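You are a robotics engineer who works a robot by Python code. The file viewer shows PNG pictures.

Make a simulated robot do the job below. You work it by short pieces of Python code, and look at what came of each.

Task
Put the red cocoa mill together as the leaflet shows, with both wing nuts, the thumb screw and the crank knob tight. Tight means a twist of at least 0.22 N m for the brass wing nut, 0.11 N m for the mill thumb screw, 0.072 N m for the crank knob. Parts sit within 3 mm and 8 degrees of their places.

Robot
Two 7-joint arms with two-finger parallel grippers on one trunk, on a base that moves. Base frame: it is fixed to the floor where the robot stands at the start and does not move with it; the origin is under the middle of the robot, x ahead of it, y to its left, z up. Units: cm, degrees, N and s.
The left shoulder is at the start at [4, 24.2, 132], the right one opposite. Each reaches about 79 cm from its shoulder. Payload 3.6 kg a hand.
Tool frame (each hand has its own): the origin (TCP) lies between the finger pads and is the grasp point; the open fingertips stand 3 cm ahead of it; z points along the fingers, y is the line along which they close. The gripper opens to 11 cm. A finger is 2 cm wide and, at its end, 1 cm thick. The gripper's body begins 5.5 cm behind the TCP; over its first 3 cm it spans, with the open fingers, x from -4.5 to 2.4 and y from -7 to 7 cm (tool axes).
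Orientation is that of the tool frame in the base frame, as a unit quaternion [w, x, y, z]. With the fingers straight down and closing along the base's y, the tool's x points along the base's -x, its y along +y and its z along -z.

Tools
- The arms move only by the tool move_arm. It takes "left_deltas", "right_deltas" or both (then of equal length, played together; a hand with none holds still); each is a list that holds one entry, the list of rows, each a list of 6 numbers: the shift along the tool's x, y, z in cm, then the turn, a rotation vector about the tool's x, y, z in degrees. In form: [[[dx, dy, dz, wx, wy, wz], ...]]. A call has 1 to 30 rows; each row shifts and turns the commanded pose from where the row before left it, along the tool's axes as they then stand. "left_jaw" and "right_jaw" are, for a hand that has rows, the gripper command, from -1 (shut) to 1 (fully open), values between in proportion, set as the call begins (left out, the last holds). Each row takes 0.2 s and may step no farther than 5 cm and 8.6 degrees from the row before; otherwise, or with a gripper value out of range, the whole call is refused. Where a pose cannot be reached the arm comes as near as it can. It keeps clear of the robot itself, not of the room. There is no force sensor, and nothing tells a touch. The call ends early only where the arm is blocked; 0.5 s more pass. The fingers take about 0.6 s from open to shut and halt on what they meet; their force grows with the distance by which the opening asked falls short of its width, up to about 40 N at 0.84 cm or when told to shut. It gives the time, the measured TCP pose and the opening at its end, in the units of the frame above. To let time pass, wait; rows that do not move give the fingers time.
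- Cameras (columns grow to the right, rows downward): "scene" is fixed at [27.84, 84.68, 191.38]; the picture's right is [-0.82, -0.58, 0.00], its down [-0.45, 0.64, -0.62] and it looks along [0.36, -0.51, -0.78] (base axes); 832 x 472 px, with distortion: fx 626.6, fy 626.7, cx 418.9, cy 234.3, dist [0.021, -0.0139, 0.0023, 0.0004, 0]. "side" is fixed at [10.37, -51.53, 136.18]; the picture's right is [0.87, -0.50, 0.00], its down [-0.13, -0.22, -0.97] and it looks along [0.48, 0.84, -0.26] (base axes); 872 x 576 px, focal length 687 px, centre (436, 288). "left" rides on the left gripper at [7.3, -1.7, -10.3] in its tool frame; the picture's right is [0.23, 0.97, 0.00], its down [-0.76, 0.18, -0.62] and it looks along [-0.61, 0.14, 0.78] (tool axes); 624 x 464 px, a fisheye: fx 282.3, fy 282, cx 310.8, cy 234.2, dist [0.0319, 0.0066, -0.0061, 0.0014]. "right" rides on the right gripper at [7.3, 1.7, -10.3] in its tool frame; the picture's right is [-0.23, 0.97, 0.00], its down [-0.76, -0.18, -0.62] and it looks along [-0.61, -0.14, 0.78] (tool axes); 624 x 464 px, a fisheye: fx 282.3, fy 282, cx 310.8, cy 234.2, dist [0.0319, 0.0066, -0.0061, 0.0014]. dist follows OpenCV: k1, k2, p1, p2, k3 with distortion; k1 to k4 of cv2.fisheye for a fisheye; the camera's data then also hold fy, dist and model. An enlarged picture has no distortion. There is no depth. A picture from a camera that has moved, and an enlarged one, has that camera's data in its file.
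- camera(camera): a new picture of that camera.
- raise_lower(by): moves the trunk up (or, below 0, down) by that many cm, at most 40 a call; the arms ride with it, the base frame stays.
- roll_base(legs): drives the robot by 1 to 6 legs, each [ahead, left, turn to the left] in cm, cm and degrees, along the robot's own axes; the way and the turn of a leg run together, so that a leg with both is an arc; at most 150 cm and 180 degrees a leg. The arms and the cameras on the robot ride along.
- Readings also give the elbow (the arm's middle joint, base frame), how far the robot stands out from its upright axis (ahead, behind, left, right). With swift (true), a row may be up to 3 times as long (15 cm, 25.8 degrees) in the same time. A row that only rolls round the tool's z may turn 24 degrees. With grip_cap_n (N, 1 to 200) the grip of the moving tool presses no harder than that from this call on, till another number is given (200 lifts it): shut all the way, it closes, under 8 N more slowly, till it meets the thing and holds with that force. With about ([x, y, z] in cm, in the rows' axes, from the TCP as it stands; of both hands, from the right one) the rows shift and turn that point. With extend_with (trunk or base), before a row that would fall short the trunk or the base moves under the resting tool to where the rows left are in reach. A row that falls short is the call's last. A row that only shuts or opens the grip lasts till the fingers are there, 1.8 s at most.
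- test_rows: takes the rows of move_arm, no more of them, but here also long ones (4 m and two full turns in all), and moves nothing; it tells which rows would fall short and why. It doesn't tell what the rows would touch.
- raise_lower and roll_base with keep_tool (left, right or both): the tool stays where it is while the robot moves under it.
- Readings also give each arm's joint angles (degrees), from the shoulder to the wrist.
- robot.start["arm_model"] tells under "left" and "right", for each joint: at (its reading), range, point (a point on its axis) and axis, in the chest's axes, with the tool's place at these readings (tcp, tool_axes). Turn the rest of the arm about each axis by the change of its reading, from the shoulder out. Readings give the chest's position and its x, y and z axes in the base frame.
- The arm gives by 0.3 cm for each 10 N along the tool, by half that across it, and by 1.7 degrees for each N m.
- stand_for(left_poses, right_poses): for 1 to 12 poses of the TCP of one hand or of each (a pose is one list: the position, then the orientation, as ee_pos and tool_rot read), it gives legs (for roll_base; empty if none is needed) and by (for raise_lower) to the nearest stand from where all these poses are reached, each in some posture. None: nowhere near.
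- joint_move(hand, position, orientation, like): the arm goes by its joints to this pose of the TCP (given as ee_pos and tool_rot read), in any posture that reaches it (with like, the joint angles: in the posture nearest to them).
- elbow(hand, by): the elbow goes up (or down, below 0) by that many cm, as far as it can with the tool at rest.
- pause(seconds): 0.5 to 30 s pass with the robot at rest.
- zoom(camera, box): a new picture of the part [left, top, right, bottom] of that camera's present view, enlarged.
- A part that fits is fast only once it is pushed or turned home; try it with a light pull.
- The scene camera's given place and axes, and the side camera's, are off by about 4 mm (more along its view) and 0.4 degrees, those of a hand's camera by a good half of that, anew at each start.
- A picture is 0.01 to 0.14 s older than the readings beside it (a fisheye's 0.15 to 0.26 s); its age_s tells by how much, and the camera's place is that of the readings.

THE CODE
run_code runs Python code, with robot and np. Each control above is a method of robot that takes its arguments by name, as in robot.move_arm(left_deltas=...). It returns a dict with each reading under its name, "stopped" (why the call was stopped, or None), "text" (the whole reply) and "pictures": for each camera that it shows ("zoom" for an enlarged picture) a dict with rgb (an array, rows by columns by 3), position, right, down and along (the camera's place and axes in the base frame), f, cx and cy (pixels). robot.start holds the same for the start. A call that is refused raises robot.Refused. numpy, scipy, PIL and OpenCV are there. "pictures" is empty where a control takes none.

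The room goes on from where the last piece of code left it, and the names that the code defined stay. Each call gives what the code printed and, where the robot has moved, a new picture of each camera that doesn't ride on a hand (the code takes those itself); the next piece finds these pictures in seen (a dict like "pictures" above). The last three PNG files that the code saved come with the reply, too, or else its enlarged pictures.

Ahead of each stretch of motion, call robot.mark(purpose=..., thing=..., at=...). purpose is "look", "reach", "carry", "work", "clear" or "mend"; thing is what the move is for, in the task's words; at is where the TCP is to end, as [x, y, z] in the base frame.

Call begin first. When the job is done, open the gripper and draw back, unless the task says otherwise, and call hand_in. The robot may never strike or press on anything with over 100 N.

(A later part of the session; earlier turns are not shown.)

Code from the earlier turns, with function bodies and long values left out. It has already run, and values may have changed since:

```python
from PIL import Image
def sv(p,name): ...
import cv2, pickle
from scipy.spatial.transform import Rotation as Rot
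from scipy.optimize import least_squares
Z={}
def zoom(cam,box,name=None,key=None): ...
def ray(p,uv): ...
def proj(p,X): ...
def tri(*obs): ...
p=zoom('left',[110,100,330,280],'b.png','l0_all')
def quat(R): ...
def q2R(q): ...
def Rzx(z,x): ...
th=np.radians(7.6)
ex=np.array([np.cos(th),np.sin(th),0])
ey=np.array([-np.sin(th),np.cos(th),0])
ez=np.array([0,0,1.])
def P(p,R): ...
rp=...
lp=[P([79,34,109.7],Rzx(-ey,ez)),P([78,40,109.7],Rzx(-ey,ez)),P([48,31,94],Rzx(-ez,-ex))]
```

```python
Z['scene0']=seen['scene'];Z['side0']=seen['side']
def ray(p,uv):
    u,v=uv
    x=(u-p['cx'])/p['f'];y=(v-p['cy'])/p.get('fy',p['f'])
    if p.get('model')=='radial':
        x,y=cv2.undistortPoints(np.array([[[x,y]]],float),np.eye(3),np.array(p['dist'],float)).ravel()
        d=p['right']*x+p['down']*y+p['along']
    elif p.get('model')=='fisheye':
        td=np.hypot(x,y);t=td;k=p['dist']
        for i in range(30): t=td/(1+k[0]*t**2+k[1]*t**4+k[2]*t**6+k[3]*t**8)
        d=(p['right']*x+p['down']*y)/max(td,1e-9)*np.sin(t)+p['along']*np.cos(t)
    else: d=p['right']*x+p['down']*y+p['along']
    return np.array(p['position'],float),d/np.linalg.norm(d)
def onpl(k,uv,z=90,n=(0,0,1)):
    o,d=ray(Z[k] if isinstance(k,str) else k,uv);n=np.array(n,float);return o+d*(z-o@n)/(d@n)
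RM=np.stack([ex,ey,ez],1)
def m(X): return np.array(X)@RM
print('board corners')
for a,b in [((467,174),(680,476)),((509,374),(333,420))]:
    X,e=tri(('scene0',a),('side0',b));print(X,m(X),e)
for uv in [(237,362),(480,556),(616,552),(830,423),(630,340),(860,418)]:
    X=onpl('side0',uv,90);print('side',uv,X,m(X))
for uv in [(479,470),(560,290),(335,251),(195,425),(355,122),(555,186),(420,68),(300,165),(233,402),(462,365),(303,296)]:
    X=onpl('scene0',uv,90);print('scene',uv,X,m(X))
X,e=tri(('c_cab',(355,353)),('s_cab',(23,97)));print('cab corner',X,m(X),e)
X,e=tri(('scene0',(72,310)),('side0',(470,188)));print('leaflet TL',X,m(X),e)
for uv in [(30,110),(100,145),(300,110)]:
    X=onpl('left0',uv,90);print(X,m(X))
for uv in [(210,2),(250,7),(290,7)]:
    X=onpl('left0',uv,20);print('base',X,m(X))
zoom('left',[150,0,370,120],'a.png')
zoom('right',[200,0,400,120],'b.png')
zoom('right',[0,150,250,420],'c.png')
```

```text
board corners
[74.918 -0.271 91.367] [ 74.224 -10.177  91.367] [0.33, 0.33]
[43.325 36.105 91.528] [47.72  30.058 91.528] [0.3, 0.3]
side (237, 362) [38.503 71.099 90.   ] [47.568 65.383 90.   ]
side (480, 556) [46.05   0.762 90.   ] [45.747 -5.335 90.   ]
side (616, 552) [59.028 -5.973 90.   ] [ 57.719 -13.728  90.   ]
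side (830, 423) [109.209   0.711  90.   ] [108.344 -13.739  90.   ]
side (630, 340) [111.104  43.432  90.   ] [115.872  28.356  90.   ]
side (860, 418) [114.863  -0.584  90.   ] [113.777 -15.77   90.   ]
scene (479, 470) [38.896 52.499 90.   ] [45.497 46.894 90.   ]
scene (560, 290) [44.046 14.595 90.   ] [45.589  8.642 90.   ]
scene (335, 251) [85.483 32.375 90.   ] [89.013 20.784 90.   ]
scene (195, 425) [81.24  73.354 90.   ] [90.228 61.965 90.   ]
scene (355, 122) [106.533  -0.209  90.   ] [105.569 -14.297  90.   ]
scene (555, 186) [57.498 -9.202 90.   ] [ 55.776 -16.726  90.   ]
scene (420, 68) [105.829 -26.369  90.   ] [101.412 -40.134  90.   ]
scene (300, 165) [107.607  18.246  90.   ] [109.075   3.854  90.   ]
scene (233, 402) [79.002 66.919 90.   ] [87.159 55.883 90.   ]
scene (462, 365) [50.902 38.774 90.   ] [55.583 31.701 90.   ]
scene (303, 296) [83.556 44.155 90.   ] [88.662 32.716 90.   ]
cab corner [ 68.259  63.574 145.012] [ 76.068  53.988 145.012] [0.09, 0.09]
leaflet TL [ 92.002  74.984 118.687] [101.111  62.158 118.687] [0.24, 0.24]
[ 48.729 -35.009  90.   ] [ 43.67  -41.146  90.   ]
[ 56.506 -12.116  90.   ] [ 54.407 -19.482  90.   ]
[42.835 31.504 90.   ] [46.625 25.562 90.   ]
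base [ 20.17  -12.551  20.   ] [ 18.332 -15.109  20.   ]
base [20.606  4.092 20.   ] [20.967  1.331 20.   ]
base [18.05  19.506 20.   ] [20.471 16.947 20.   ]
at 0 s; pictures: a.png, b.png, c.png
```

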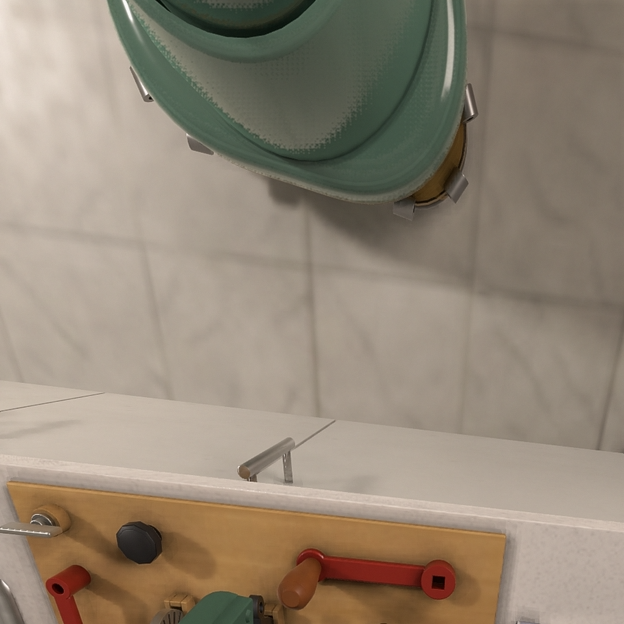

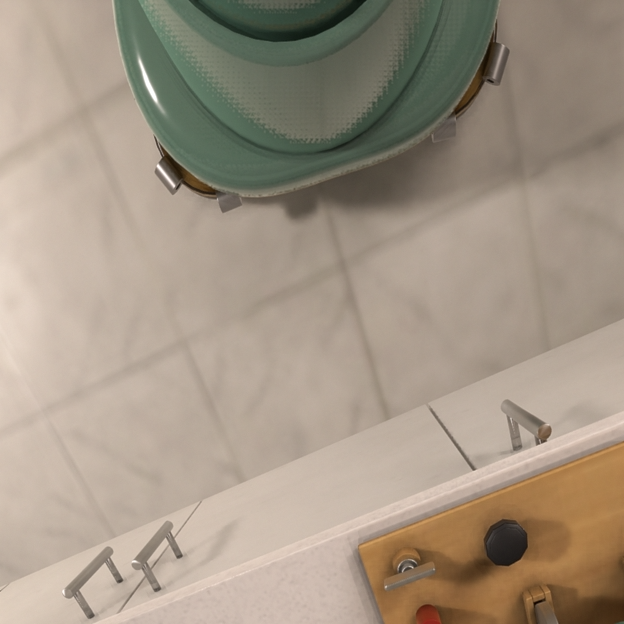

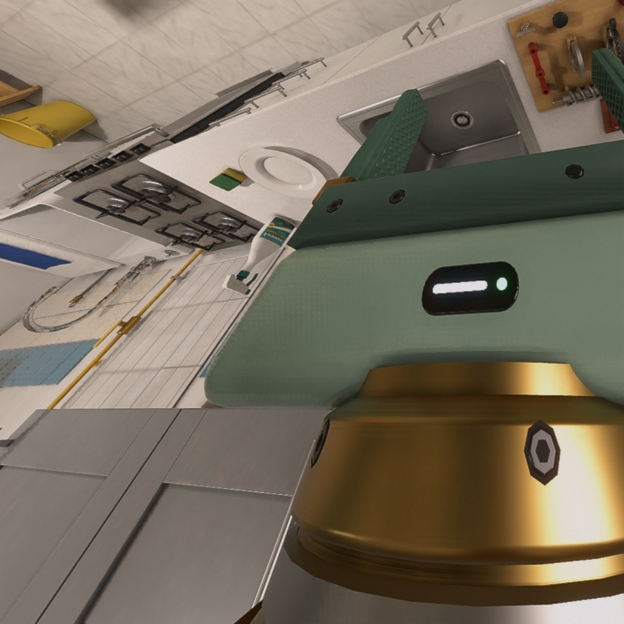

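```python
S=dict(robot.start)
AM=robot.start['arm_model']
def pose(h,s=None):
    s=s or S
    return np.array(s[h+'_ee_pos'],float),q2R(s[h+'_tool_rot'])
def delta(p0,R0,p1,R1):
    return [float(a) for a in list(R0.T@(p1-p0))+list(np.degrees(Rot.from_matrix(R0.T@R1).as_rotvec()))]
p0,R0=pose('right')
for X in [70,80,85,90,95,100,110]:
    r=robot.test_rows(right_deltas=[[delta(p0,R0,np.array([X,-24.2,110.]),Rzx([1,0,0],[0,0,1]))]])
    print(X,r['text'])
print(r.keys())
print(S['text'])
```

```text
70 right hand would fall short: row 1 (row 1: joint 7 at its end (1 is at the shoulder); short by 38.9 cm and 159.0 degrees; another posture of the arm reaches the last pose; with extend_with the robot looks for a place from which the rows are in reach)
80 right hand would fall short: row 1 (row 1: joint 7 at its end (1 is at the shoulder); short by 45.8 cm and 162.0 degrees; the last pose is in reach with the trunk moved by -10.0 cm; with extend_with the robot looks for a place from which the rows are in reach)
85 right hand would fall short: row 1 (row 1: joint 7 at its end (1 is at the shoulder); short by 49.7 cm and 162.0 degrees; the last pose is in reach with the trunk moved by -25.0 cm; with extend_with the robot looks for a place from which the rows are in reach)
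90 right hand would fall short: row 1 (row 1: joint 7 at its end (1 is at the shoulder); short by 53.4 cm and 163.0 degrees; the last pose is in reach with the trunk moved by -25.0 cm; with extend_with the robot looks for a place from which the rows are in reach)
95 right hand would fall short: row 1 (row 1: joint 7 at its end (1 is at the shoulder); short by 57.6 cm and 165.0 degrees; no clear posture reaches the last pose from here; it does with the base 10.0 cm ahead and 0.0 to the left and the trunk moved by -30.0; with extend_with the robot looks for a place from which the rows are in reach)
100 right hand would fall short: row 1 (row 1: joint 7 at its end (1 is at the shoulder); short by 61.8 cm and 165.0 degrees; no clear posture reaches the last pose from here; it does with the base 20.0 cm ahead and 0.0 to the left and the trunk moved by -15.0; with extend_with the robot looks for a place from which the rows are in reach)
110 right hand would fall short: row 1 (row 1: joint 7 at its end (1 is at the shoulder); short by 70.3 cm and 167.0 degrees; no clear posture reaches the last pose from here; it does with the base 30.0 cm ahead and 0.0 to the left and the trunk moved by -15.0; with extend_with the robot looks for a place from which the rows are in reach)
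dict_keys(['stopped', 'text', 'right hand would fall short', 'pictures'])
clock: 0.0
left_ee_pos: [37.6, 32.31, 132.11]
left_tool_rot: [0.0, -0.001, 1.0, 0.0]
left_gripper_width: 10.97
left_joint angles: [134.7, 63.2, -104.8, 109.5, 163.9, -132.7, 96.1]
left_elbow: [16.89, 50.63, 142.36]
right_ee_pos: [41.04, -2.79, 135.25]
right_tool_rot: [-0.001, 0.001, 1.0, -0.001]
right_gripper_width: 11.0
right_joint angles: [128.2, 14.1, -95.3, 84.8, -96.8, 119.0, -149.3]
right_elbow: [29.66, -29.12, 149.45]
trunk travel left (down, up): [-43.4, 32.9]
robot x, y, heading: [0.12, -0.61, 0.2]
stands out: [46.7, 27.0, 57.8, 35.3]
chest position: [2.06, 0.02, 132.03]
chest axes: [[0.9985, 0.0, -0.0548], [0.0, 1.0, -0.0002], [0.0548, 0.0002, 0.9985]]
at 0 s; pictures: scene, side
```

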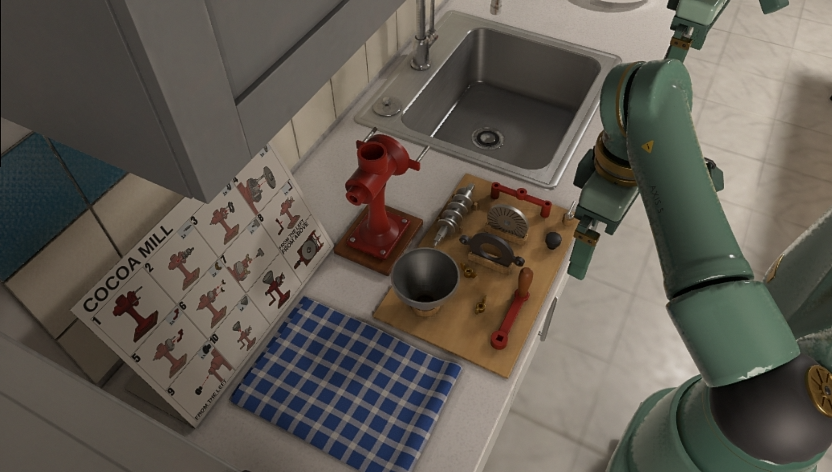

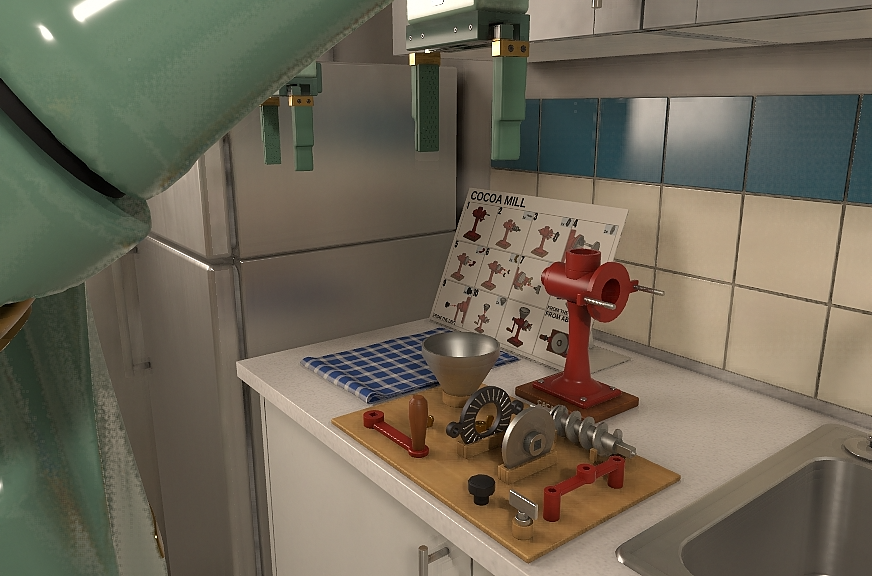

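```python
import re,time
t0=time.time()
for zz in [125,110,95]:
    out=[]
    for X in range(80,104,2):
        r=robot.test_rows(right_deltas=[[delta(p0,R0,np.array([X,-24.2,zz*1.]),Rzx([1,0,0],[0,0,1]))]])
        t=r['text']
        g=re.search(r'in reach with the trunk moved by (\S+) cm',t); g2=re.search(r'base (\S+) cm ahead and (\S+) to the left( and the trunk moved by ([-\d.]+))?',t)
        out.append((X,g.group(1) if g else (g2.group(1),g2.group(4)) if g2 else 'here'))
    print(zz,out)
print(time.time()-t0)
```

```text
125 [(80, 'here'), (82, 'here'), (84, '-5.0'), (86, '-15.0'), (88, '-25.0'), (90, ('10.0', '-15.0')), (92, ('10.0', '-15.0')), (94, ('20.0', None)), (96, ('20.0', None)), (98, ('20.0', None)), (100, ('20.0', '-15.0')), (102, ('20.0', '-15.0'))]
110 [(80, '-10.0'), (82, '-15.0'), (84, '-20.0'), (86, '-25.0'), (88, '-30.0'), (90, '-25.0'), (92, '-30.0'), (94, '-35.0'), (96, ('10.0', '-30.0')), (98, ('10.0', '-30.0')), (100, ('20.0', '-15.0')), (102, ('20.0', '-15.0'))]
95 [(80, '-20.0'), (82, '-20.0'), (84, '-25.0'), (86, '-30.0'), (88, '-30.0'), (90, '-35.0'), (92, '-40.0'), (94, '-35.0'), (96, '-40.0'), (98, ('10.0', '-30.0')), (100, ('20.0', '-30.0')), (102, ('20.0', '-30.0'))]
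10.114447355270386
at 0 s; pictures: scene, side
```

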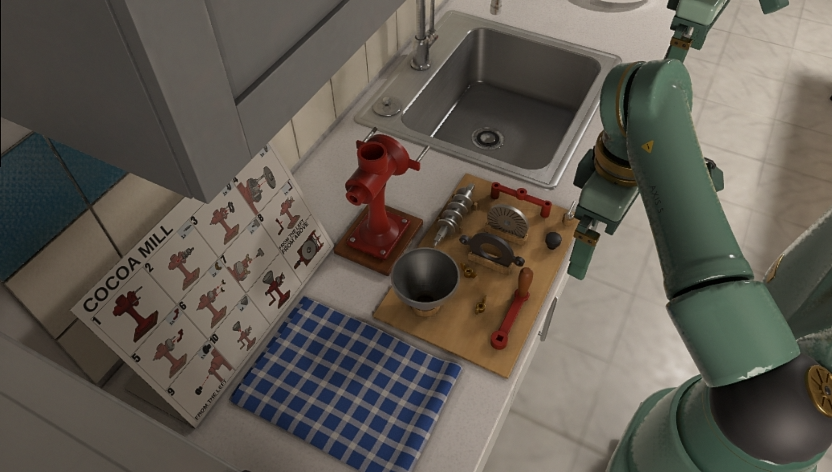

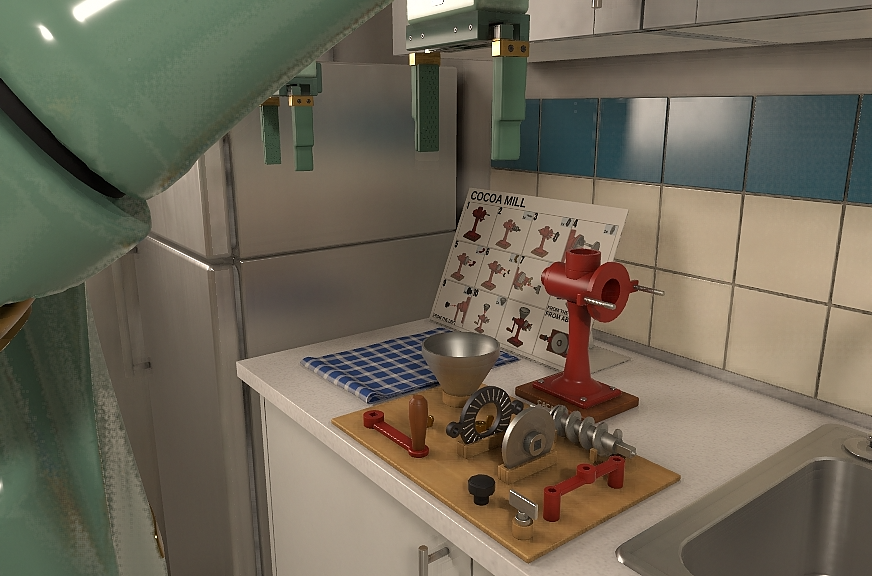

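```python
zoom('left',[150,0,370,120],None,'lb');zoom('right',[200,0,400,120],None,'rb')
for a,b in [((168,175),(142,85)),((230,202),(200,145)),((444,130),(404,208)),((496,63),(456,186)),((545,431),(247,472)),((507,405),(291,441))]:
    X,e=tri(('rb',a),('lb',b));print(X,m(X),e)
for zz in [15,25,35]:
    print(zz,[onpl('rb',uv,zz)[:2].round(1).tolist() for uv in [(115,40),(150,135),(200,182),(260,197),(350,170),(430,128),(485,60)]])
for zz in [40,60,80]:
    print(zz,[onpl('rb',uv,zz)[:2].round(1).tolist() for uv in [(300,153),(290,63)]])
for uv in [(165,570),(130,430),(85,290)]:
    print(onpl('side0',uv,0,(0,1,0)),onpl('side0',uv,-12,(0,1,0)))
def fk(h,q,full=False):
    a=AM[h];R=np.eye(3);t=np.zeros(3);pts=[];axs=[]
    for i in range(7):
        p=np.array(a['point'][i]);w=np.array(a['axis'][i]);w=w/np.linalg.norm(w)
        pts.append(R@p+t);axs.append(R@w)
        an=np.radians(q[i]-a['at'][i]);K=np.array([[0,-w[2],w[1]],[w[2],0,-w[0]],[-w[1],w[0],0]])
        Ri=np.eye(3)+np.sin(an)*K+(1-np.cos(an))*K@K
        t=t+R@(p-Ri@p);R=R@Ri
    T=np.array(a['tool_axes']).T
    u,_,vt=np.linalg.svd(T);T=u@vt
    if full: return R@np.array(a['tcp'])+t,R@T,np.array(pts),np.array(axs)
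    return R@np.array(a['tcp'])+t,R@T
for h in ['left','right']:
    p,R,pts,axs=fk(h,S[h+'_joint angles'],True);C=np.array(S['chest axes']).T;c=np.array(S['chest position'])
    print(C@p+c,S[h+'_ee_pos'],(C@R).round(3).tolist(),C@pts[3]+c,S[h+'_elbow'])
```

```text
[ 13.948 -23.348  12.88 ] [ 10.738 -24.988  12.88 ] [0.05, 0.05]
[ 18.378 -15.674  11.895] [ 16.144 -17.967  11.895] [0.17, 0.17]
[18.111 16.434 11.865] [20.125 13.895 11.865] [0.25, 0.25]
[13.582 24.194 12.001] [16.663 22.185 12.001] [0.1, 0.1]
[45.432 12.708 83.567] [46.714  6.587 83.567] [0.22, 0.22]
[45.266 12.697 67.121] [46.548  6.599 67.121] [0.3, 0.3]
15 [[0.8, -24.8], [9.9, -23.9], [15.9, -18.8], [19.4, -10.9], [19.6, 2.4], [18.1, 14.2], [13.5, 22.2]]
25 [[3.3, -23.0], [11.7, -22.1], [17.3, -17.5], [20.5, -10.2], [20.7, 2.2], [19.3, 13.0], [15.1, 20.5]]
35 [[5.8, -21.2], [13.6, -20.4], [18.7, -16.1], [21.6, -9.4], [21.8, 1.9], [20.5, 11.8], [16.6, 18.7]]
40 [[19.7, -3.5], [12.9, -2.7]]
60 [[22.4, -3.0], [16.8, -2.4]]
80 [[25.0, -2.6], [20.8, -2.1]]
[ 15.288   0.    100.473] [ 14.143 -12.    108.789]
[ 14.035   0.    112.984] [ 13.182 -12.    118.386]
[ 12.334   0.    123.943] [ 11.877 -12.    126.793]
[ 37.523  32.339 132.076] [37.6, 32.31, 132.11] [[-1.0, -0.001, 0.001], [-0.001, 1.0, -0.001], [-0.001, -0.001, -1.0]] [ 16.901  50.754 142.393] [16.89, 50.63, 142.36]
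[ 41.038  -2.846 135.415] [41.04, -2.79, 135.25] [[-1.0, -0.0, 0.001], [-0.0, 1.0, 0.0], [-0.001, 0.0, -1.0]] [ 29.499 -28.951 149.523] [29.66, -29.12, 149.45]
at 0 s; pictures: 089_zoom.png, 090_zoom.png
```

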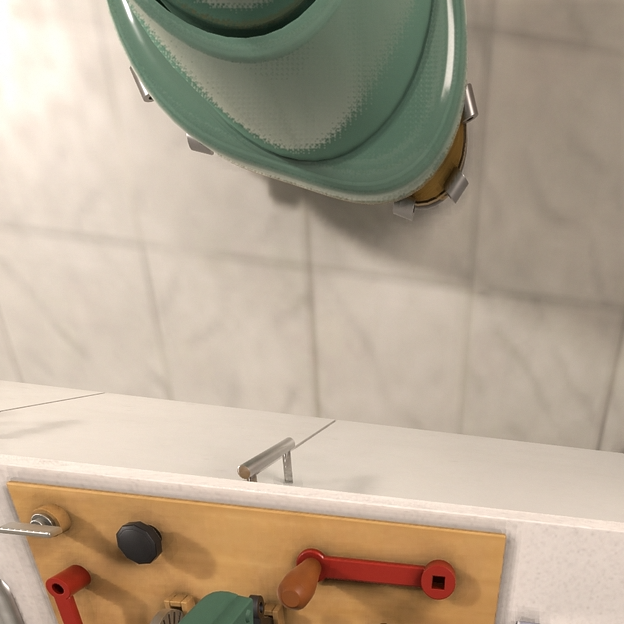

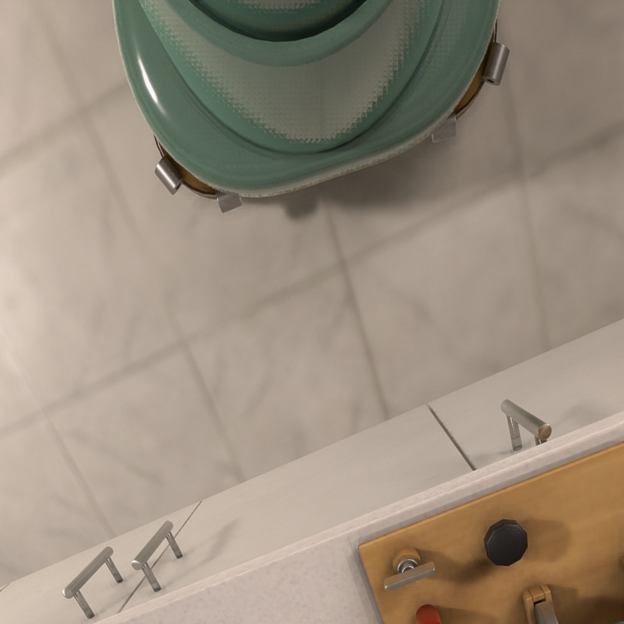

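```python
S0=dict(S)
zoom('side',[390,10,560,175],'a.png','s_rg')
zoom('side',[230,60,360,180],'b.png','s_lg')
zoom('scene',[530,190,670,290],'c.png','c_lg')
zoom('scene',[620,0,760,80],None,'c_rg')
for k,h in [('s_rg','right'),('s_lg','left'),('c_lg','left')]:
    p,R=pose(h);w=S[h+'_gripper_width']/2
    print(k,[(sx,sy,proj(Z[k],p+R@np.array([sx,sy*w,3])).round(1).tolist()) for sy in (-1,1) for sx in (-1,1)])
```

```text
s_rg [(-1, -1, [561.3, 519.5]), (1, -1, [485.6, 522.8]), (-1, 1, [308.9, 492.7]), (1, 1, [240.6, 495.1])]
s_lg [(-1, -1, [509.5, 517.1]), (1, -1, [431.0, 520.7]), (-1, 1, [369.2, 486.9]), (1, 1, [297.3, 489.8])]
c_lg [(-1, -1, [448.5, 91.4]), (1, -1, [516.1, 123.3]), (-1, 1, [268.3, 356.2]), (1, 1, [339.2, 392.9])]
at 0 s; pictures: a.png, b.png, c.png
```

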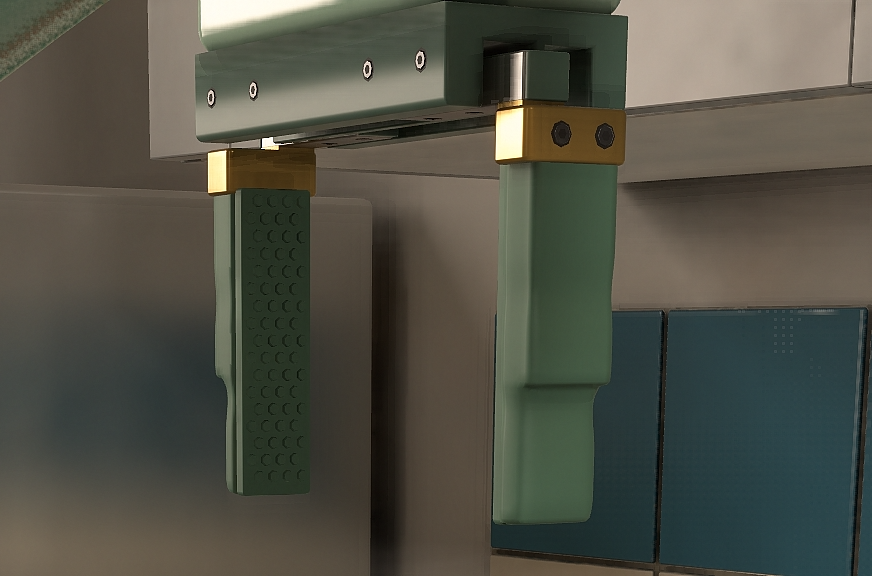

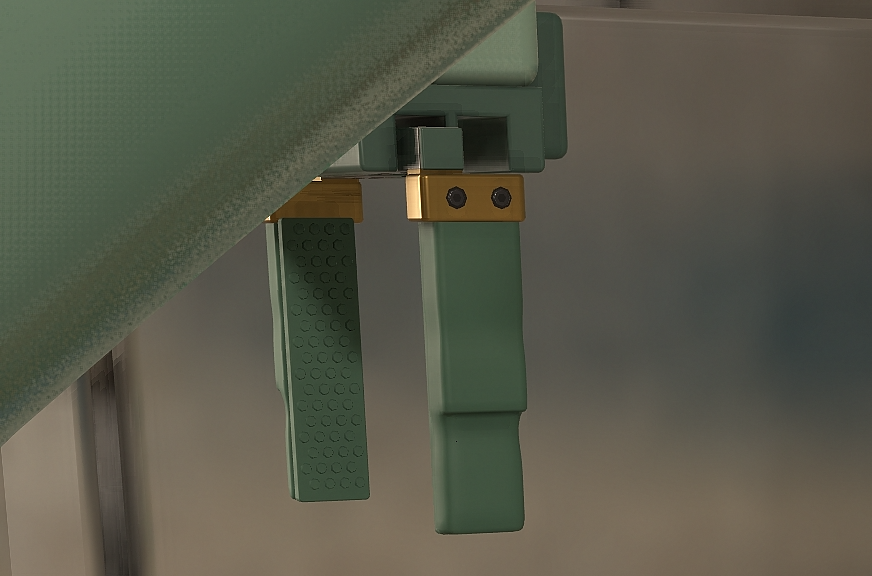

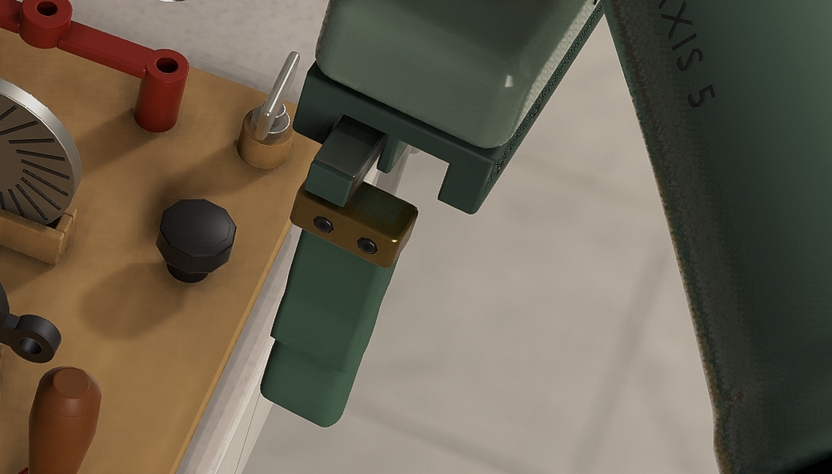

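```python
from scipy import ndimage as ndi
from scipy.optimize import minimize
from PIL import ImageDraw
def hz(cam,X,name=None,key=None,half=None,zf=6):
    """enlarged picture about world point X"""
    p=robot.camera(camera=cam)['pictures'][cam]; d=np.array(X,float)-p['position']
    x,y,z=d@p['right'],d@p['down'],d@p['along'];H,W=p['rgb'].shape[:2]
    if p.get('model')=='fisheye':
        t=np.arctan2(np.hypot(x,y),z);k=p['dist'];td=t*(1+k[0]*t**2+k[1]*t**4+k[2]*t**6+k[3]*t**8);r=np.hypot(x,y)
        u=p['cx']+p['f']*td*x/r;v=p['cy']+p['f']*td*y/r;hw=hh=W/2/zf
    else:
        u=p['cx']+p['f']*x/z;v=p['cy']+p['f']*y/z;hw=W/2/zf;hh=H/2/zf
    b=[max(0,u-hw),max(0,v-hh),min(W,u+hw),min(H,v+hh)]
    q=zoom(cam,np.round(b),name,key)
    if cam in('left','right'):
        q['tp'],q['tR']=pose(cam)
    q['S']={k:v for k,v in S.items() if k not in('pictures','arm_model','text')}
    return q
def basis(n):
    n=np.array(n,float);n/=np.linalg.norm(n);a=np.cross(n,[0,0,1.]) if abs(n[2])<.9 else np.cross([0,1.,0],n);a/=np.linalg.norm(a);return a,np.cross(a,n) if abs(n[2])<.9 else np.cross(n,a)
def circ(c,n,r,a0=0,a1=360,N=72):
    a,b=basis(n);t=np.radians(np.linspace(a0,a1,N));return np.array(c)+r*(np.outer(np.cos(t),a)+np.outer(np.sin(t),b))
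def grads(p,s=1.0):
    if ('g',s) not in p:
        im=np.sqrt(p['rgb'].astype(np.float32)+8)*16
        p[('g',s)]=(np.stack([ndi.gaussian_filter(im[...,c],s,order=(0,1)) for c in range(3)]),np.stack([ndi.gaussian_filter(im[...,c],s,order=(1,0)) for c in range(3)]))
    return p[('g',s)]
def edge_str(p,uv,nrm,s=1.0):
    gx,gy=grads(p,s);co=[uv[...,1].ravel()-.5+PXO,uv[...,0].ravel()-.5+PXO]
    out=0
    for c in range(3):
        g=ndi.map_coordinates(gx[c],co,order=1).reshape(uv.shape[:-1])*nrm[...,0]+ndi.map_coordinates(gy[c],co,order=1).reshape(uv.shape[:-1])*nrm[...,1]
        out=out+g*g
    return np.sqrt(out)
PXO=0.5
def normals(uv):
    t=np.gradient(uv,axis=0);n=np.stack([t[:,1],-t[:,0]],1);return n/np.linalg.norm(n,axis=1,keepdims=True).clip(1e-9)
def fitcirc(p,c,n,r,guess=None,rng=6,arc=(0,360),srng=0.12):
    uv=proj(p,circ(c,n,r,*arc));c0=proj(p,c);rel=uv-c0;nr=normals(uv)
    g=np.array(guess,float) if guess is not None else c0
    du=np.arange(-rng,rng+.1,1.);ss=np.linspace(1-srng,1+srng,9) if srng else np.array([1.])
    G=np.array(np.meshgrid(du,du,ss,indexing='ij')).reshape(3,-1).T
    sc=np.sqrt(edge_str(p,g+G[:,None,:2]+G[:,None,2:]*rel[None],nr[None],1.3)).mean(1);x0=G[sc.argmax()]
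    f=lambda x:-np.sqrt(edge_str(p,g+x[:2]+(x[2]/30 if srng else 1)*rel,nr)).mean()
    x=x0*[1,1,30];x=minimize(f,x,method='Nelder-Mead',options=dict(initial_simplex=np.vstack([x,x+np.eye(3)*.6]),xatol=.02,fatol=1e-4)).x
    s=x[2]/30 if srng else 1
    return g+x[:2],r*s,g+x[:2]+s*rel
def patch(p,c,half,curves=(),size=200,label='',pts=()):
    M=np.array([[size/(2*half),0,size/2-c[0]*size/(2*half)],[0,size/(2*half),size/2-c[1]*size/(2*half)]])
    im=cv2.warpAffine(p['rgb'],M,(size,size),flags=cv2.INTER_CUBIC)
    im=(255*(im/255.)**0.7).astype(np.uint8).copy()
    for cv_ in curves:
        for q in (np.atleast_2d(cv_)@M[:,:2].T+M[:,2])[::2]: cv2.circle(im,(int(q[0]*16),int(q[1]*16)),12,(0,255,0),-1,cv2.LINE_AA,4)
    for q in pts:
        q=M[:,:2]@np.array(q)+M[:,2];cv2.drawMarker(im,(int(round(q[0])),int(round(q[1]))),(0,255,255),cv2.MARKER_CROSS,9,1)
    cv2.putText(im,label,(2,11),cv2.FONT_HERSHEY_SIMPLEX,.4,(255,255,0),1);return im
def montage(ims,name,cols=6):
    while len(ims)%cols: ims=ims+[ims[0]*0]
    Image.fromarray(np.vstack([np.hstack(ims[i:i+cols]) for i in range(0,len(ims),cols)])).save(name)
LM=dict(br_n=([55.242,0.588,95.016],.8),br_m=([60.841,1.361,95.768],.9),br_f=([66.412,2.088,94.915],.8),crank=([47.919,31.79,93.107],1.3),wn1=([60.289,22.48,92.583],.65),wn2=(onpl('c_crank',(366,187),92.7),.65),htop=([49.422,20.871,99.664],.55),neck=([80.098,24.814,114.917],2.0),
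 boltA=(onpl('c_base',(477,218),93.1),.4),boltB=(onpl('c_base',(384,352),93.1),.4),boltC=(onpl('c_base',(254,298),93.1),.4))
print(tri(('c_base',(477,218)),('s_aug',(325,95))))
ims=[]
for k,(X,r) in LM.items():
    for cam in ['scene','side','left','right']:
        try: p=hz(cam,X,key=f'{cam}0_{k}')
        except Exception as e: print(k,cam,e);continue
        c=proj(p,X);ims.append(patch(p,c,max(30,1.0*p['f']*(r+.9)/np.linalg.norm(X-p['position'])),[proj(p,circ(X,ez,r))],150,f'{cam} {k}',[c]))
montage(ims,'a.png',8)
```

```text
(array([77.234, 20.011, 93.467]), [0.22, 0.22])
at 0 s; pictures: a.png
```

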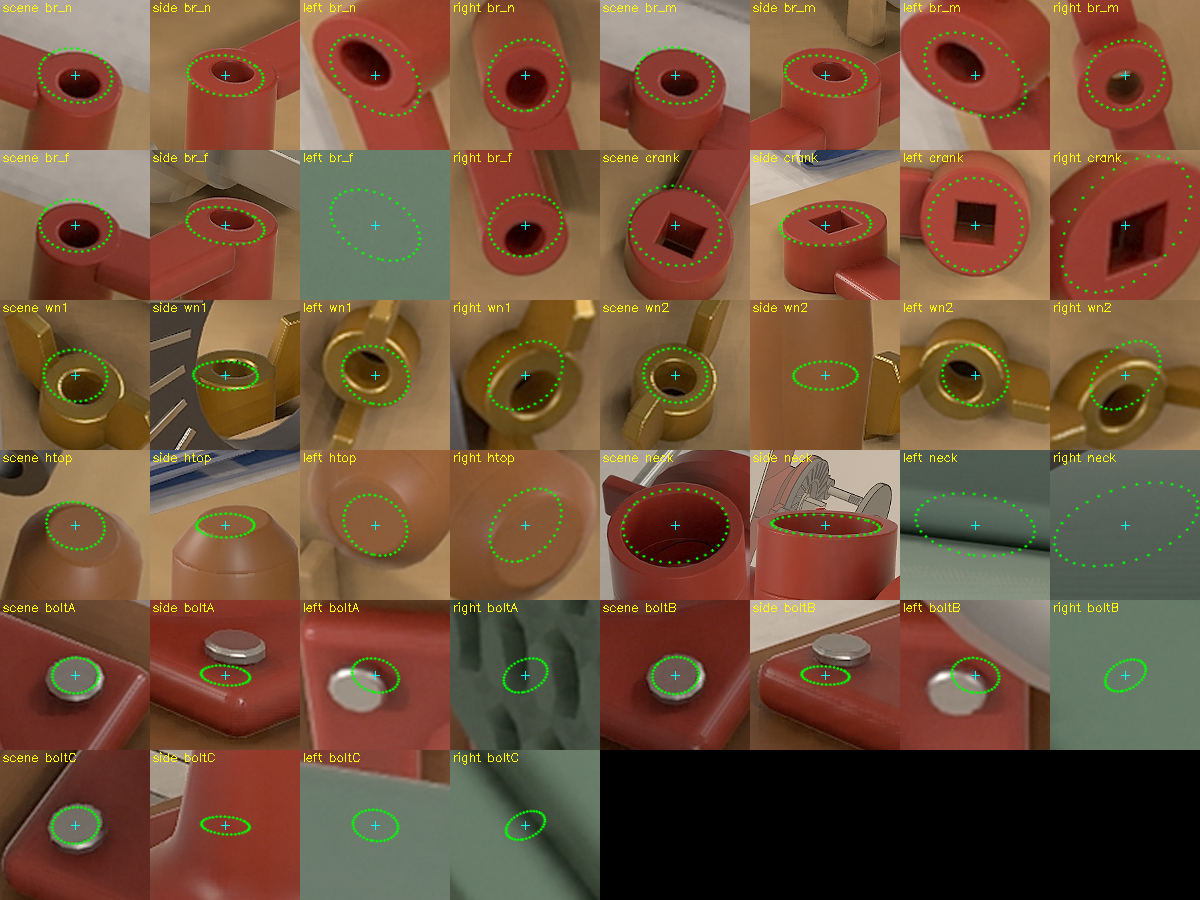

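```python
G=dict(br_n=dict(scene=(78,82),side=(82,72),left=(62,61),right=(76,86)),br_m=dict(scene=(79,82),side=(81,72),left=(60,61),right=(74,86)),br_f=dict(scene=(78,83),side=(82,70),right=(74,88)),
crank=dict(scene=(81,85),side=(84,71),left=(75,73),right=(88,88)),wn1=dict(scene=(82,85),side=(83,69),left=(66,71),right=(84,91)),wn2=dict(scene=(75,76),left=(62,78),right=(65,106)),
neck=dict(scene=(76,77),side=(76,73)),boltA=dict(scene=(75,76),side=(85,45),left=(56,92)),boltB=dict(scene=(75,76),side=(91,49),left=(56,94)))
RR=dict(br_n=.38,br_m=.38,br_f=.38,crank=1.4,wn1=.38,wn2=.38,neck=2.0,boltA=.45,boltB=.45)
OBS=[];ims=[]
for k,d in G.items():
    X,r=LM[k]
    for cam,g in d.items():
        key=f'{cam}0_{k}';p=Z[key];c=proj(p,X);half=max(30,1.0*p['f']*(r+.9)/np.linalg.norm(X-p['position']))
        g=c+(np.array(g)-75)*half/75
        cc,rr,cur=fitcirc(p,X,ez,RR[k],g,rng=1,srng=.1)
        OBS.append((key,k,cc,1.0));ims.append(patch(p,cc,half*.8,[cur],150,f'{cam} {k} {rr:.2f}',[cc]))
montage(ims,'a.png',8)
for h in ['left','right']:
    p,R=pose(h)
    hz(h,p+R@np.array([0,5.5,1.5]),key=h+'0_fp',zf=4);hz(h,p+R@np.array([0,-5.5,1.5]),key=h+'0_fm',zf=4)
ims=[]
for h in ['left','right']:
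    p,R=pose(h)
    for k,sy in [('fp',1),('fm',-1)]:
        q=Z[h+'0_'+k];im=q['rgb'].copy()
        for sx in(-1,1):
            u=proj(q,p+R@np.array([sx,sy*5.5,3]));cv2.drawMarker(im,(int(u[0]),int(u[1])),(255,0,0),cv2.MARKER_CROSS,11,1);print(h,k,sx,u)
        ims.append(im)
montage(ims,'b.png',2)
```

```text
left fp -1 [223.221 308.518]
left fp 1 [274.779 211.684]
left fm -1 [393.872 350.262]
left fm 1 [393.481 239.93 ]
right fp -1 [230.533 359.567]
right fp 1 [230.395 249.882]
right fm -1 [400.304 314.533]
right fm 1 [350.13  217.624]
at 0 s; pictures: a.png, b.png
```

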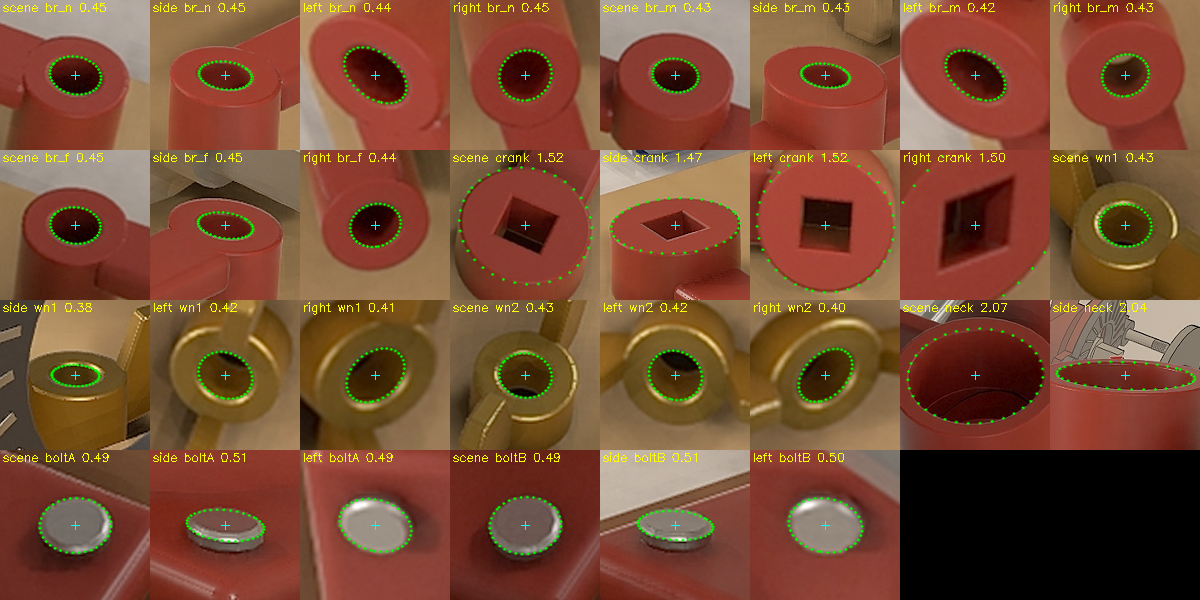

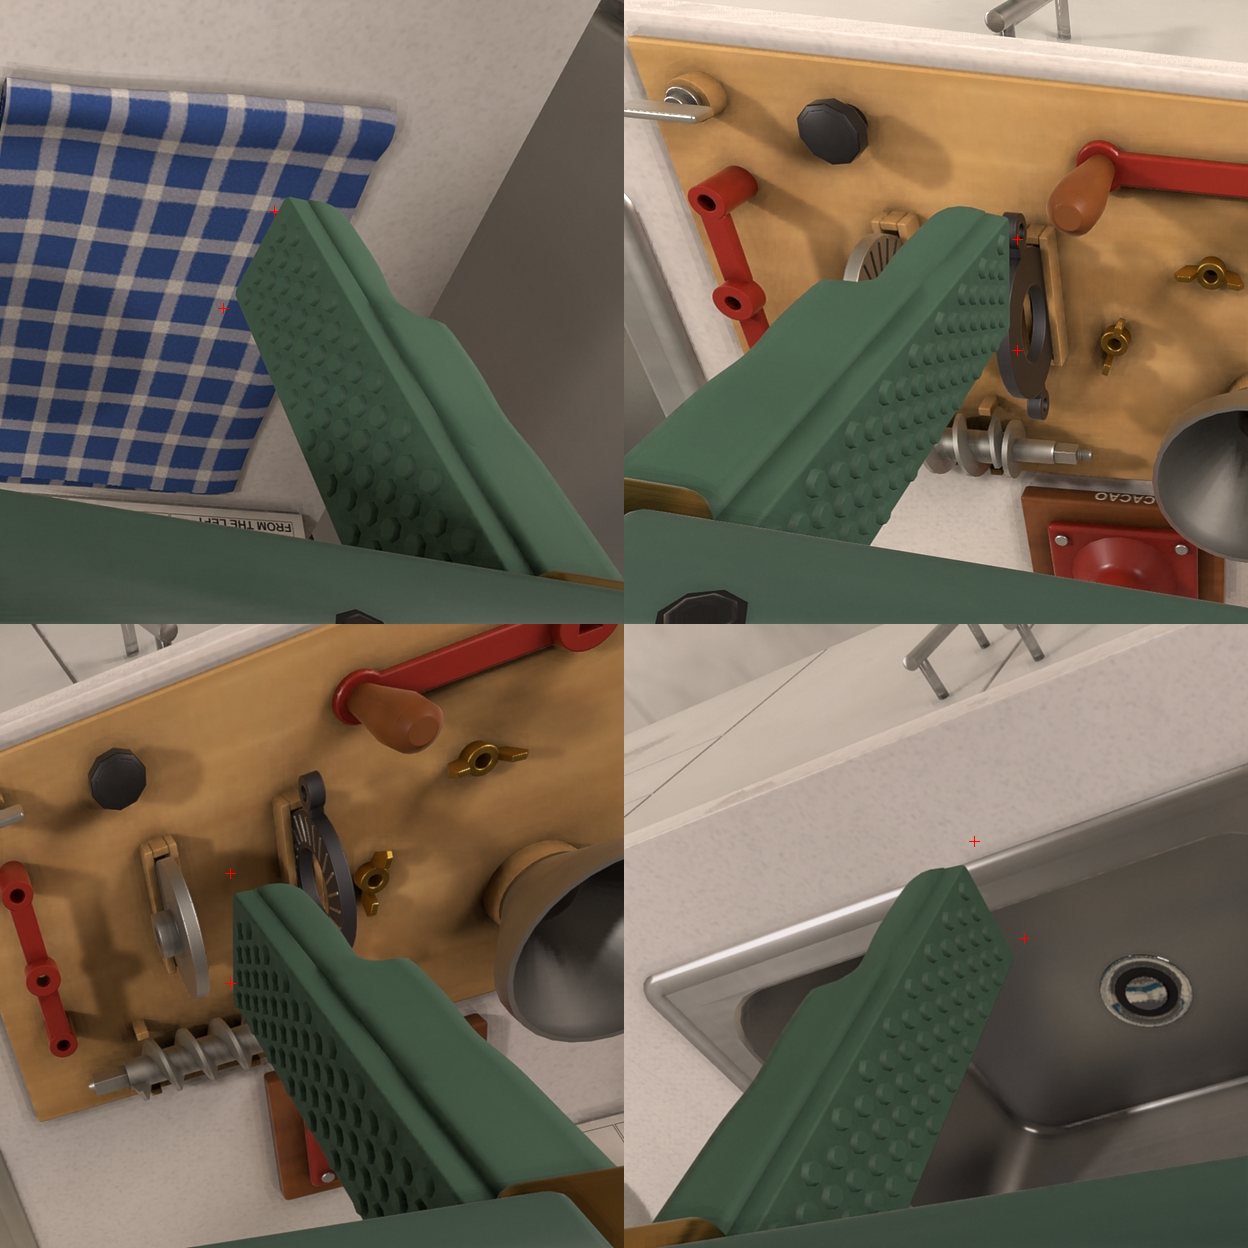

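```python
zoom('scene',[620,0,760,80],'a.png','c_rg')
ims=[];SC={}
for h,L in dict(right=[(136,322),(193,319),(392,293),(478,276)],left=[(128,269),(217,288),(432,317),(490,321)]).items():
    for i,(u,v) in enumerate(L):
        q=zoom(h,[u-52,v-52,u+52,v+52],None,f'{h}0_sc{i}');q['tp'],q['tR']=pose(h)
        o,d=ray(Z[h+'0'],(u,v));p,R=pose(h);n=R[:,0]
        X=o+d*((p+2.0*n-o)@n)/(d@n)
        cc,rr,cur=fitcirc(q,X,n,.22,None,rng=10,srng=.25)
        SC[(h,i)]=cc;print(h,i,R.T@(X-p),rr)
        ims.append(patch(q,cc,100,[cur],150,f'{h}{i}',[cc]))
montage(ims,'b.png',8)
```

```text
right 0 [ 2.    -5.011 -6.559] 0.24253525484280486
right 1 [ 2.    -2.828 -6.574] 0.24171071615972536
right 2 [ 2.     2.347 -6.573] 0.24325514110302277
right 3 [ 2.     4.503 -6.605] 0.243100366610352
left 0 [ 2.    -5.155 -5.885] 0.2694972578420058
left 1 [ 2.    -2.761 -5.88 ] 0.26933894594832025
left 2 [ 2.     3.052 -5.896] 0.2705604376629855
left 3 [ 2.     5.395 -5.919] 0.2699705484840852
at 0 s; pictures: a.png, b.png
```

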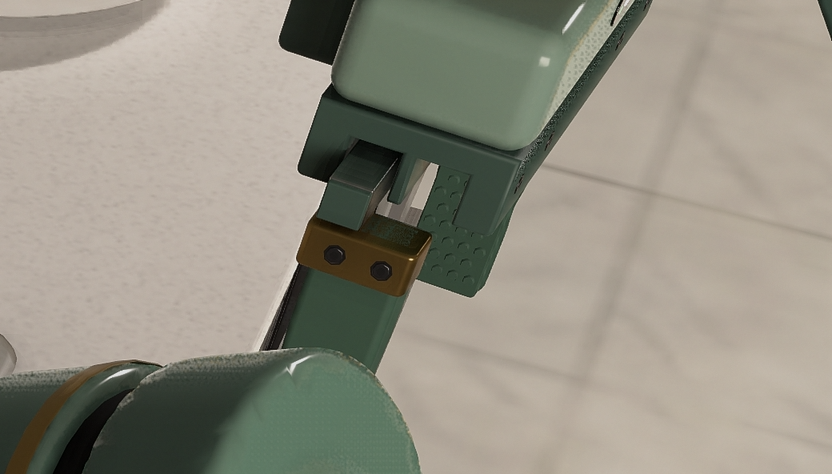

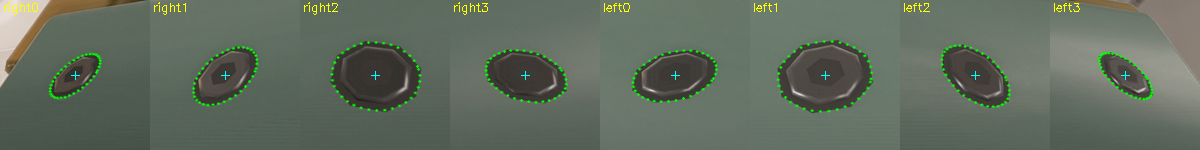

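```python
def slim(s): return {k:v for k,v in s.items() if k not in('pictures','arm_model','text')}
for k,p in Z.items():
    p.setdefault('cam',k[:-1]); p['S']=slim(S0)
def add(key,lm,uv,s=1.0): OBS.append((key,lm,np.array(uv,float),s))
for (h,i),cc in SC.items(): add(f'{h}0_sc{i}',('bs',h,i),cc,1.5)
for i,uv in enumerate([(420,60.5),(367.5,69.5),(253,90),(211,97)]): add('s_rg',('bs','right',i),uv)
for k,h,sy,L in [('s_rg','right',-1,[(604,135),(561,133)]),('s_lg','left',-1,[(501,197.5),(456,197)]),('c_lg','left',1,[(322.5,224),(367,245.5)]),('c_rg','right',1,[(335,255),(381,271)])]:
    for sx,uv in zip((-1,1),L): add(k,('gs',h,sx,sy),uv)
for k,h,sy,L in [('s_rg','right',1,[(310,493),(243,495.5)]),('s_lg','left',1,[(370,498.5),(300,501)]),('left0_fp','left',1,[(236,293),(287,196)]),('left0_fm','left',-1,[(385,327),(384,217)]),('right0_fp','right',1,[(235,379),(234,268)]),('right0_fm','right',-1,[(391,338),(339,241)])]:
    for sx,uv in zip((-1,1),L): add(k,('tip',h,sx,sy),uv,1.5)
add('c_rg',('tip','right',1,-1),(476,298),2)
add('c_mill','studN',(604,133),3);add('s_mill','studN',(504,415),3);add('c_mill','studF',(344,40),3);add('s_mill','studF',(789,338),3)
CAL={c:np.zeros(6) for c in ['scene','side','left','right']}
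GEO=np.array([1,.05,3, 2,2.75,5,-6.2, .6,1.5,-4.3]);GEO0=GEO.copy();GEOS=np.array([.08,.08,.04,.5,.5,.5,.5,.5,.5,.5])
HP={};PT={}
def hkey(h,s): return (h,tuple(np.round(s[h+'_ee_pos'],2)),tuple(np.round(s[h+'_tool_rot'],3)))
def hpose(h,s,hp=None):
    p,R=pose(h,s);d=(HP if hp is None else hp).get(hkey(h,s))
    return (p,R) if d is None else (p+d[:3],Rot.from_rotvec(np.radians(d[3:])).as_matrix()@R)
def cor(p,cal=None,hp=None):
    if isinstance(p,str): p=Z[p]
    c=(cal or CAL)[p['cam']];W=Rot.from_rotvec(np.radians(c[3:])).as_matrix()
    A=np.stack([p['right'],p['down'],p['along']],1);o=np.array(p['position'],float)
    if p['cam'] in('left','right'):
        tp,tR=pose(p['cam'],p['S']);tp2,tR2=hpose(p['cam'],p['S'],hp)
        sg=1 if p['cam']=='right' else -1
        o=tp2+tR2@(CAMT[p['cam']][0]+c[:3]);A=tR2@W@CAMT[p['cam']][1]
    else: o=o+c[:3];A=W@A
    q=dict(p);q.update(position=o,right=A[:,0],down=A[:,1],along=A[:,2]);return q
CAMT={}
for h in['left','right']:
    p=Z[h+'0'];tp,tR=pose(h,S0);A=tR.T@np.stack([p['right'],p['down'],p['along']],1);u,_,vt=np.linalg.svd(A)
    CAMT[h]=(tR.T@(p['position']-tp),u@vt);print(CAMT[h])
def toolpt(l,s,g):
    w=s[l[1]+'_gripper_width']/2
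    if l[0]=='tip': return np.array([l[2]*g[0],l[3]*(w+g[1]),g[2]])
    if l[0]=='bs': return np.array([g[3],[-g[5],-g[4],g[4],g[5]][l[2]],g[6]])
    if l[0]=='gs': return np.array([l[2]*g[7],l[3]*(w+g[8]),g[9]])
def BA(verbose=True,hs=(.04,.08)):
    global GEO
    names=sorted({o[1] for o in OBS if isinstance(o[1],str)})
    for n in names:
        if n not in PT: PT[n]=tri(*[(cor(o[0]),o[2]) for o in OBS if o[1]==n])[0]
    hk=set()
    for k,l,uv,s in OBS:
        p=Z[k]
        if p['cam'] in('left','right'): hk.add(hkey(p['cam'],p['S']))
        if not isinstance(l,str): hk.add(hkey(l[1],p['S']))
    hk=sorted(hk);cams=list(CAL)
    x0=np.concatenate([CAL[c] for c in cams]+[GEO]+[PT[n] for n in names]+[HP.get(k,np.zeros(6)) for k in hk])
    def un(x):
        cal={c:x[6*i:6*i+6] for i,c in enumerate(cams)};g=x[24:34];pt={n:x[34+3*i:37+3*i] for i,n in enumerate(names)};o=34+3*len(names)
        return cal,g,pt,{k:x[o+6*i:o+6*i+6] for i,k in enumerate(hk)}
    def res(x,raw=False):
        cal,g,pt,hp=un(x);r=[];cc={}
        for k,l,uv,s in OBS:
            if k not in cc: cc[k]=cor(k,cal,hp)
            if isinstance(l,str): X=pt[l]
            else:
                tp,tR=hpose(l[1],Z[k]['S'],hp);X=tp+tR@toolpt(l,Z[k]['S'],g)
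            r.append((proj(cc[k],X)-uv)/(1 if raw else s))
        if raw: return r
        for c in cams: r.append(cal[c]/(np.array([.4]*3+[.35]*3) if c in('scene','side') else np.array([.22]*3+[.22]*3)))
        r.append((g-GEO0)/GEOS)
        for k in hk: r.append(hp[k]/np.array([hs[0]]*3+[hs[1]]*3))
        return np.concatenate(r)
    so=least_squares(res,x0,loss='soft_l1',f_scale=2.,max_nfev=15)
    cal,g,pt,hp=un(so.x);CAL.update(cal);GEO=g;PT.update(pt);HP.update(hp)
    sd=np.sqrt(np.diag(np.linalg.inv(so.jac.T@so.jac)));scal,sg,spt,_=un(sd)
    if verbose:
        print('cost',so.cost,len(OBS))
        for c in cams: print(c,cal[c],scal[c])
        print(g)
        for n in names: print(n,pt[n],m(pt[n]),spt[n])
        for k in hk: print(k[:2],hp[k])
        print([(o[0],o[1],r.round(1).tolist()) for o,r in zip(OBS,res(so.x,True)) if np.linalg.norm(r)>2.5*o[3]])
BA()
```

```text
(array([  7.433,  -1.705, -10.14 ]), array([[ 0.226, -0.761, -0.608],
       [ 0.974,  0.177,  0.141],
       [ 0.   , -0.624,  0.782]]))
(array([  7.265,   1.624, -10.629]), array([[-0.225, -0.762, -0.607],
       [ 0.974, -0.178, -0.137],
       [-0.003, -0.622,  0.783]]))
cost 26.866906621310314 67
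scene [ 0.246 -0.559 -0.62   0.013 -0.322 -0.32 ] [0.14  0.148 0.204 0.092 0.114 0.068]
side [-0.279 -0.144  0.052  0.169  0.161 -0.111] [0.139 0.135 0.14  0.083 0.129 0.084]
left [-0.366  0.094  0.006  0.182  0.053 -0.064] [0.035 0.015 0.055 0.054 0.129 0.067]
right [0.17  0.232 0.275 0.306 0.128 0.17 ] [0.036 0.015 0.056 0.052 0.129 0.069]
[ 0.99   0.106  3.001  2.332  2.52   4.591 -6.423  0.549  1.612 -4.882]
boltA [77.125 19.799 93.695] [79.066  9.424 93.695] [0.136 0.079 0.159]
boltB [75.988 28.522 93.704] [79.093 18.221 93.704] [0.136 0.082 0.16 ]
br_f [66.319  1.971 95.05 ] [65.997 -6.817 95.05 ] [0.115 0.074 0.14 ]
br_m [60.766  1.26  95.863] [60.399 -6.788 95.863] [0.104 0.071 0.13 ]
br_n [55.207  0.544 95.079] [54.794 -6.762 95.079] [0.099 0.07  0.126]
crank [47.995 31.736 93.313] [51.771 25.11  93.313] [0.097 0.073 0.125]
neck [ 79.975  24.553 115.087] [ 82.519  13.76  115.087] [0.115 0.072 0.13 ]
studF [ 86.933  14.867 109.837] [ 88.135   3.239 109.837] [0.166 0.115 0.163]
studN [ 75.824  13.453 109.853] [ 76.937   3.307 109.853] [0.14  0.11  0.143]
wn1 [60.24  22.367 92.8  ] [62.669 14.204 92.8  ] [0.108 0.071 0.137]
wn2 [54.257 27.699 92.841] [57.444 20.28  92.841] [0.103 0.073 0.136]
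('left', (np.float64(37.6), np.float64(32.31), np.float64(132.11))) [-0.029 -0.006 -0.09   0.064  0.056 -0.037]
('right', (np.float64(41.04), np.float64(-2.79), np.float64(135.25))) [ 0.033 -0.021  0.086  0.122 -0.044  0.032]
[]
at 0 s; pictures: none, as the robot has not moved
```

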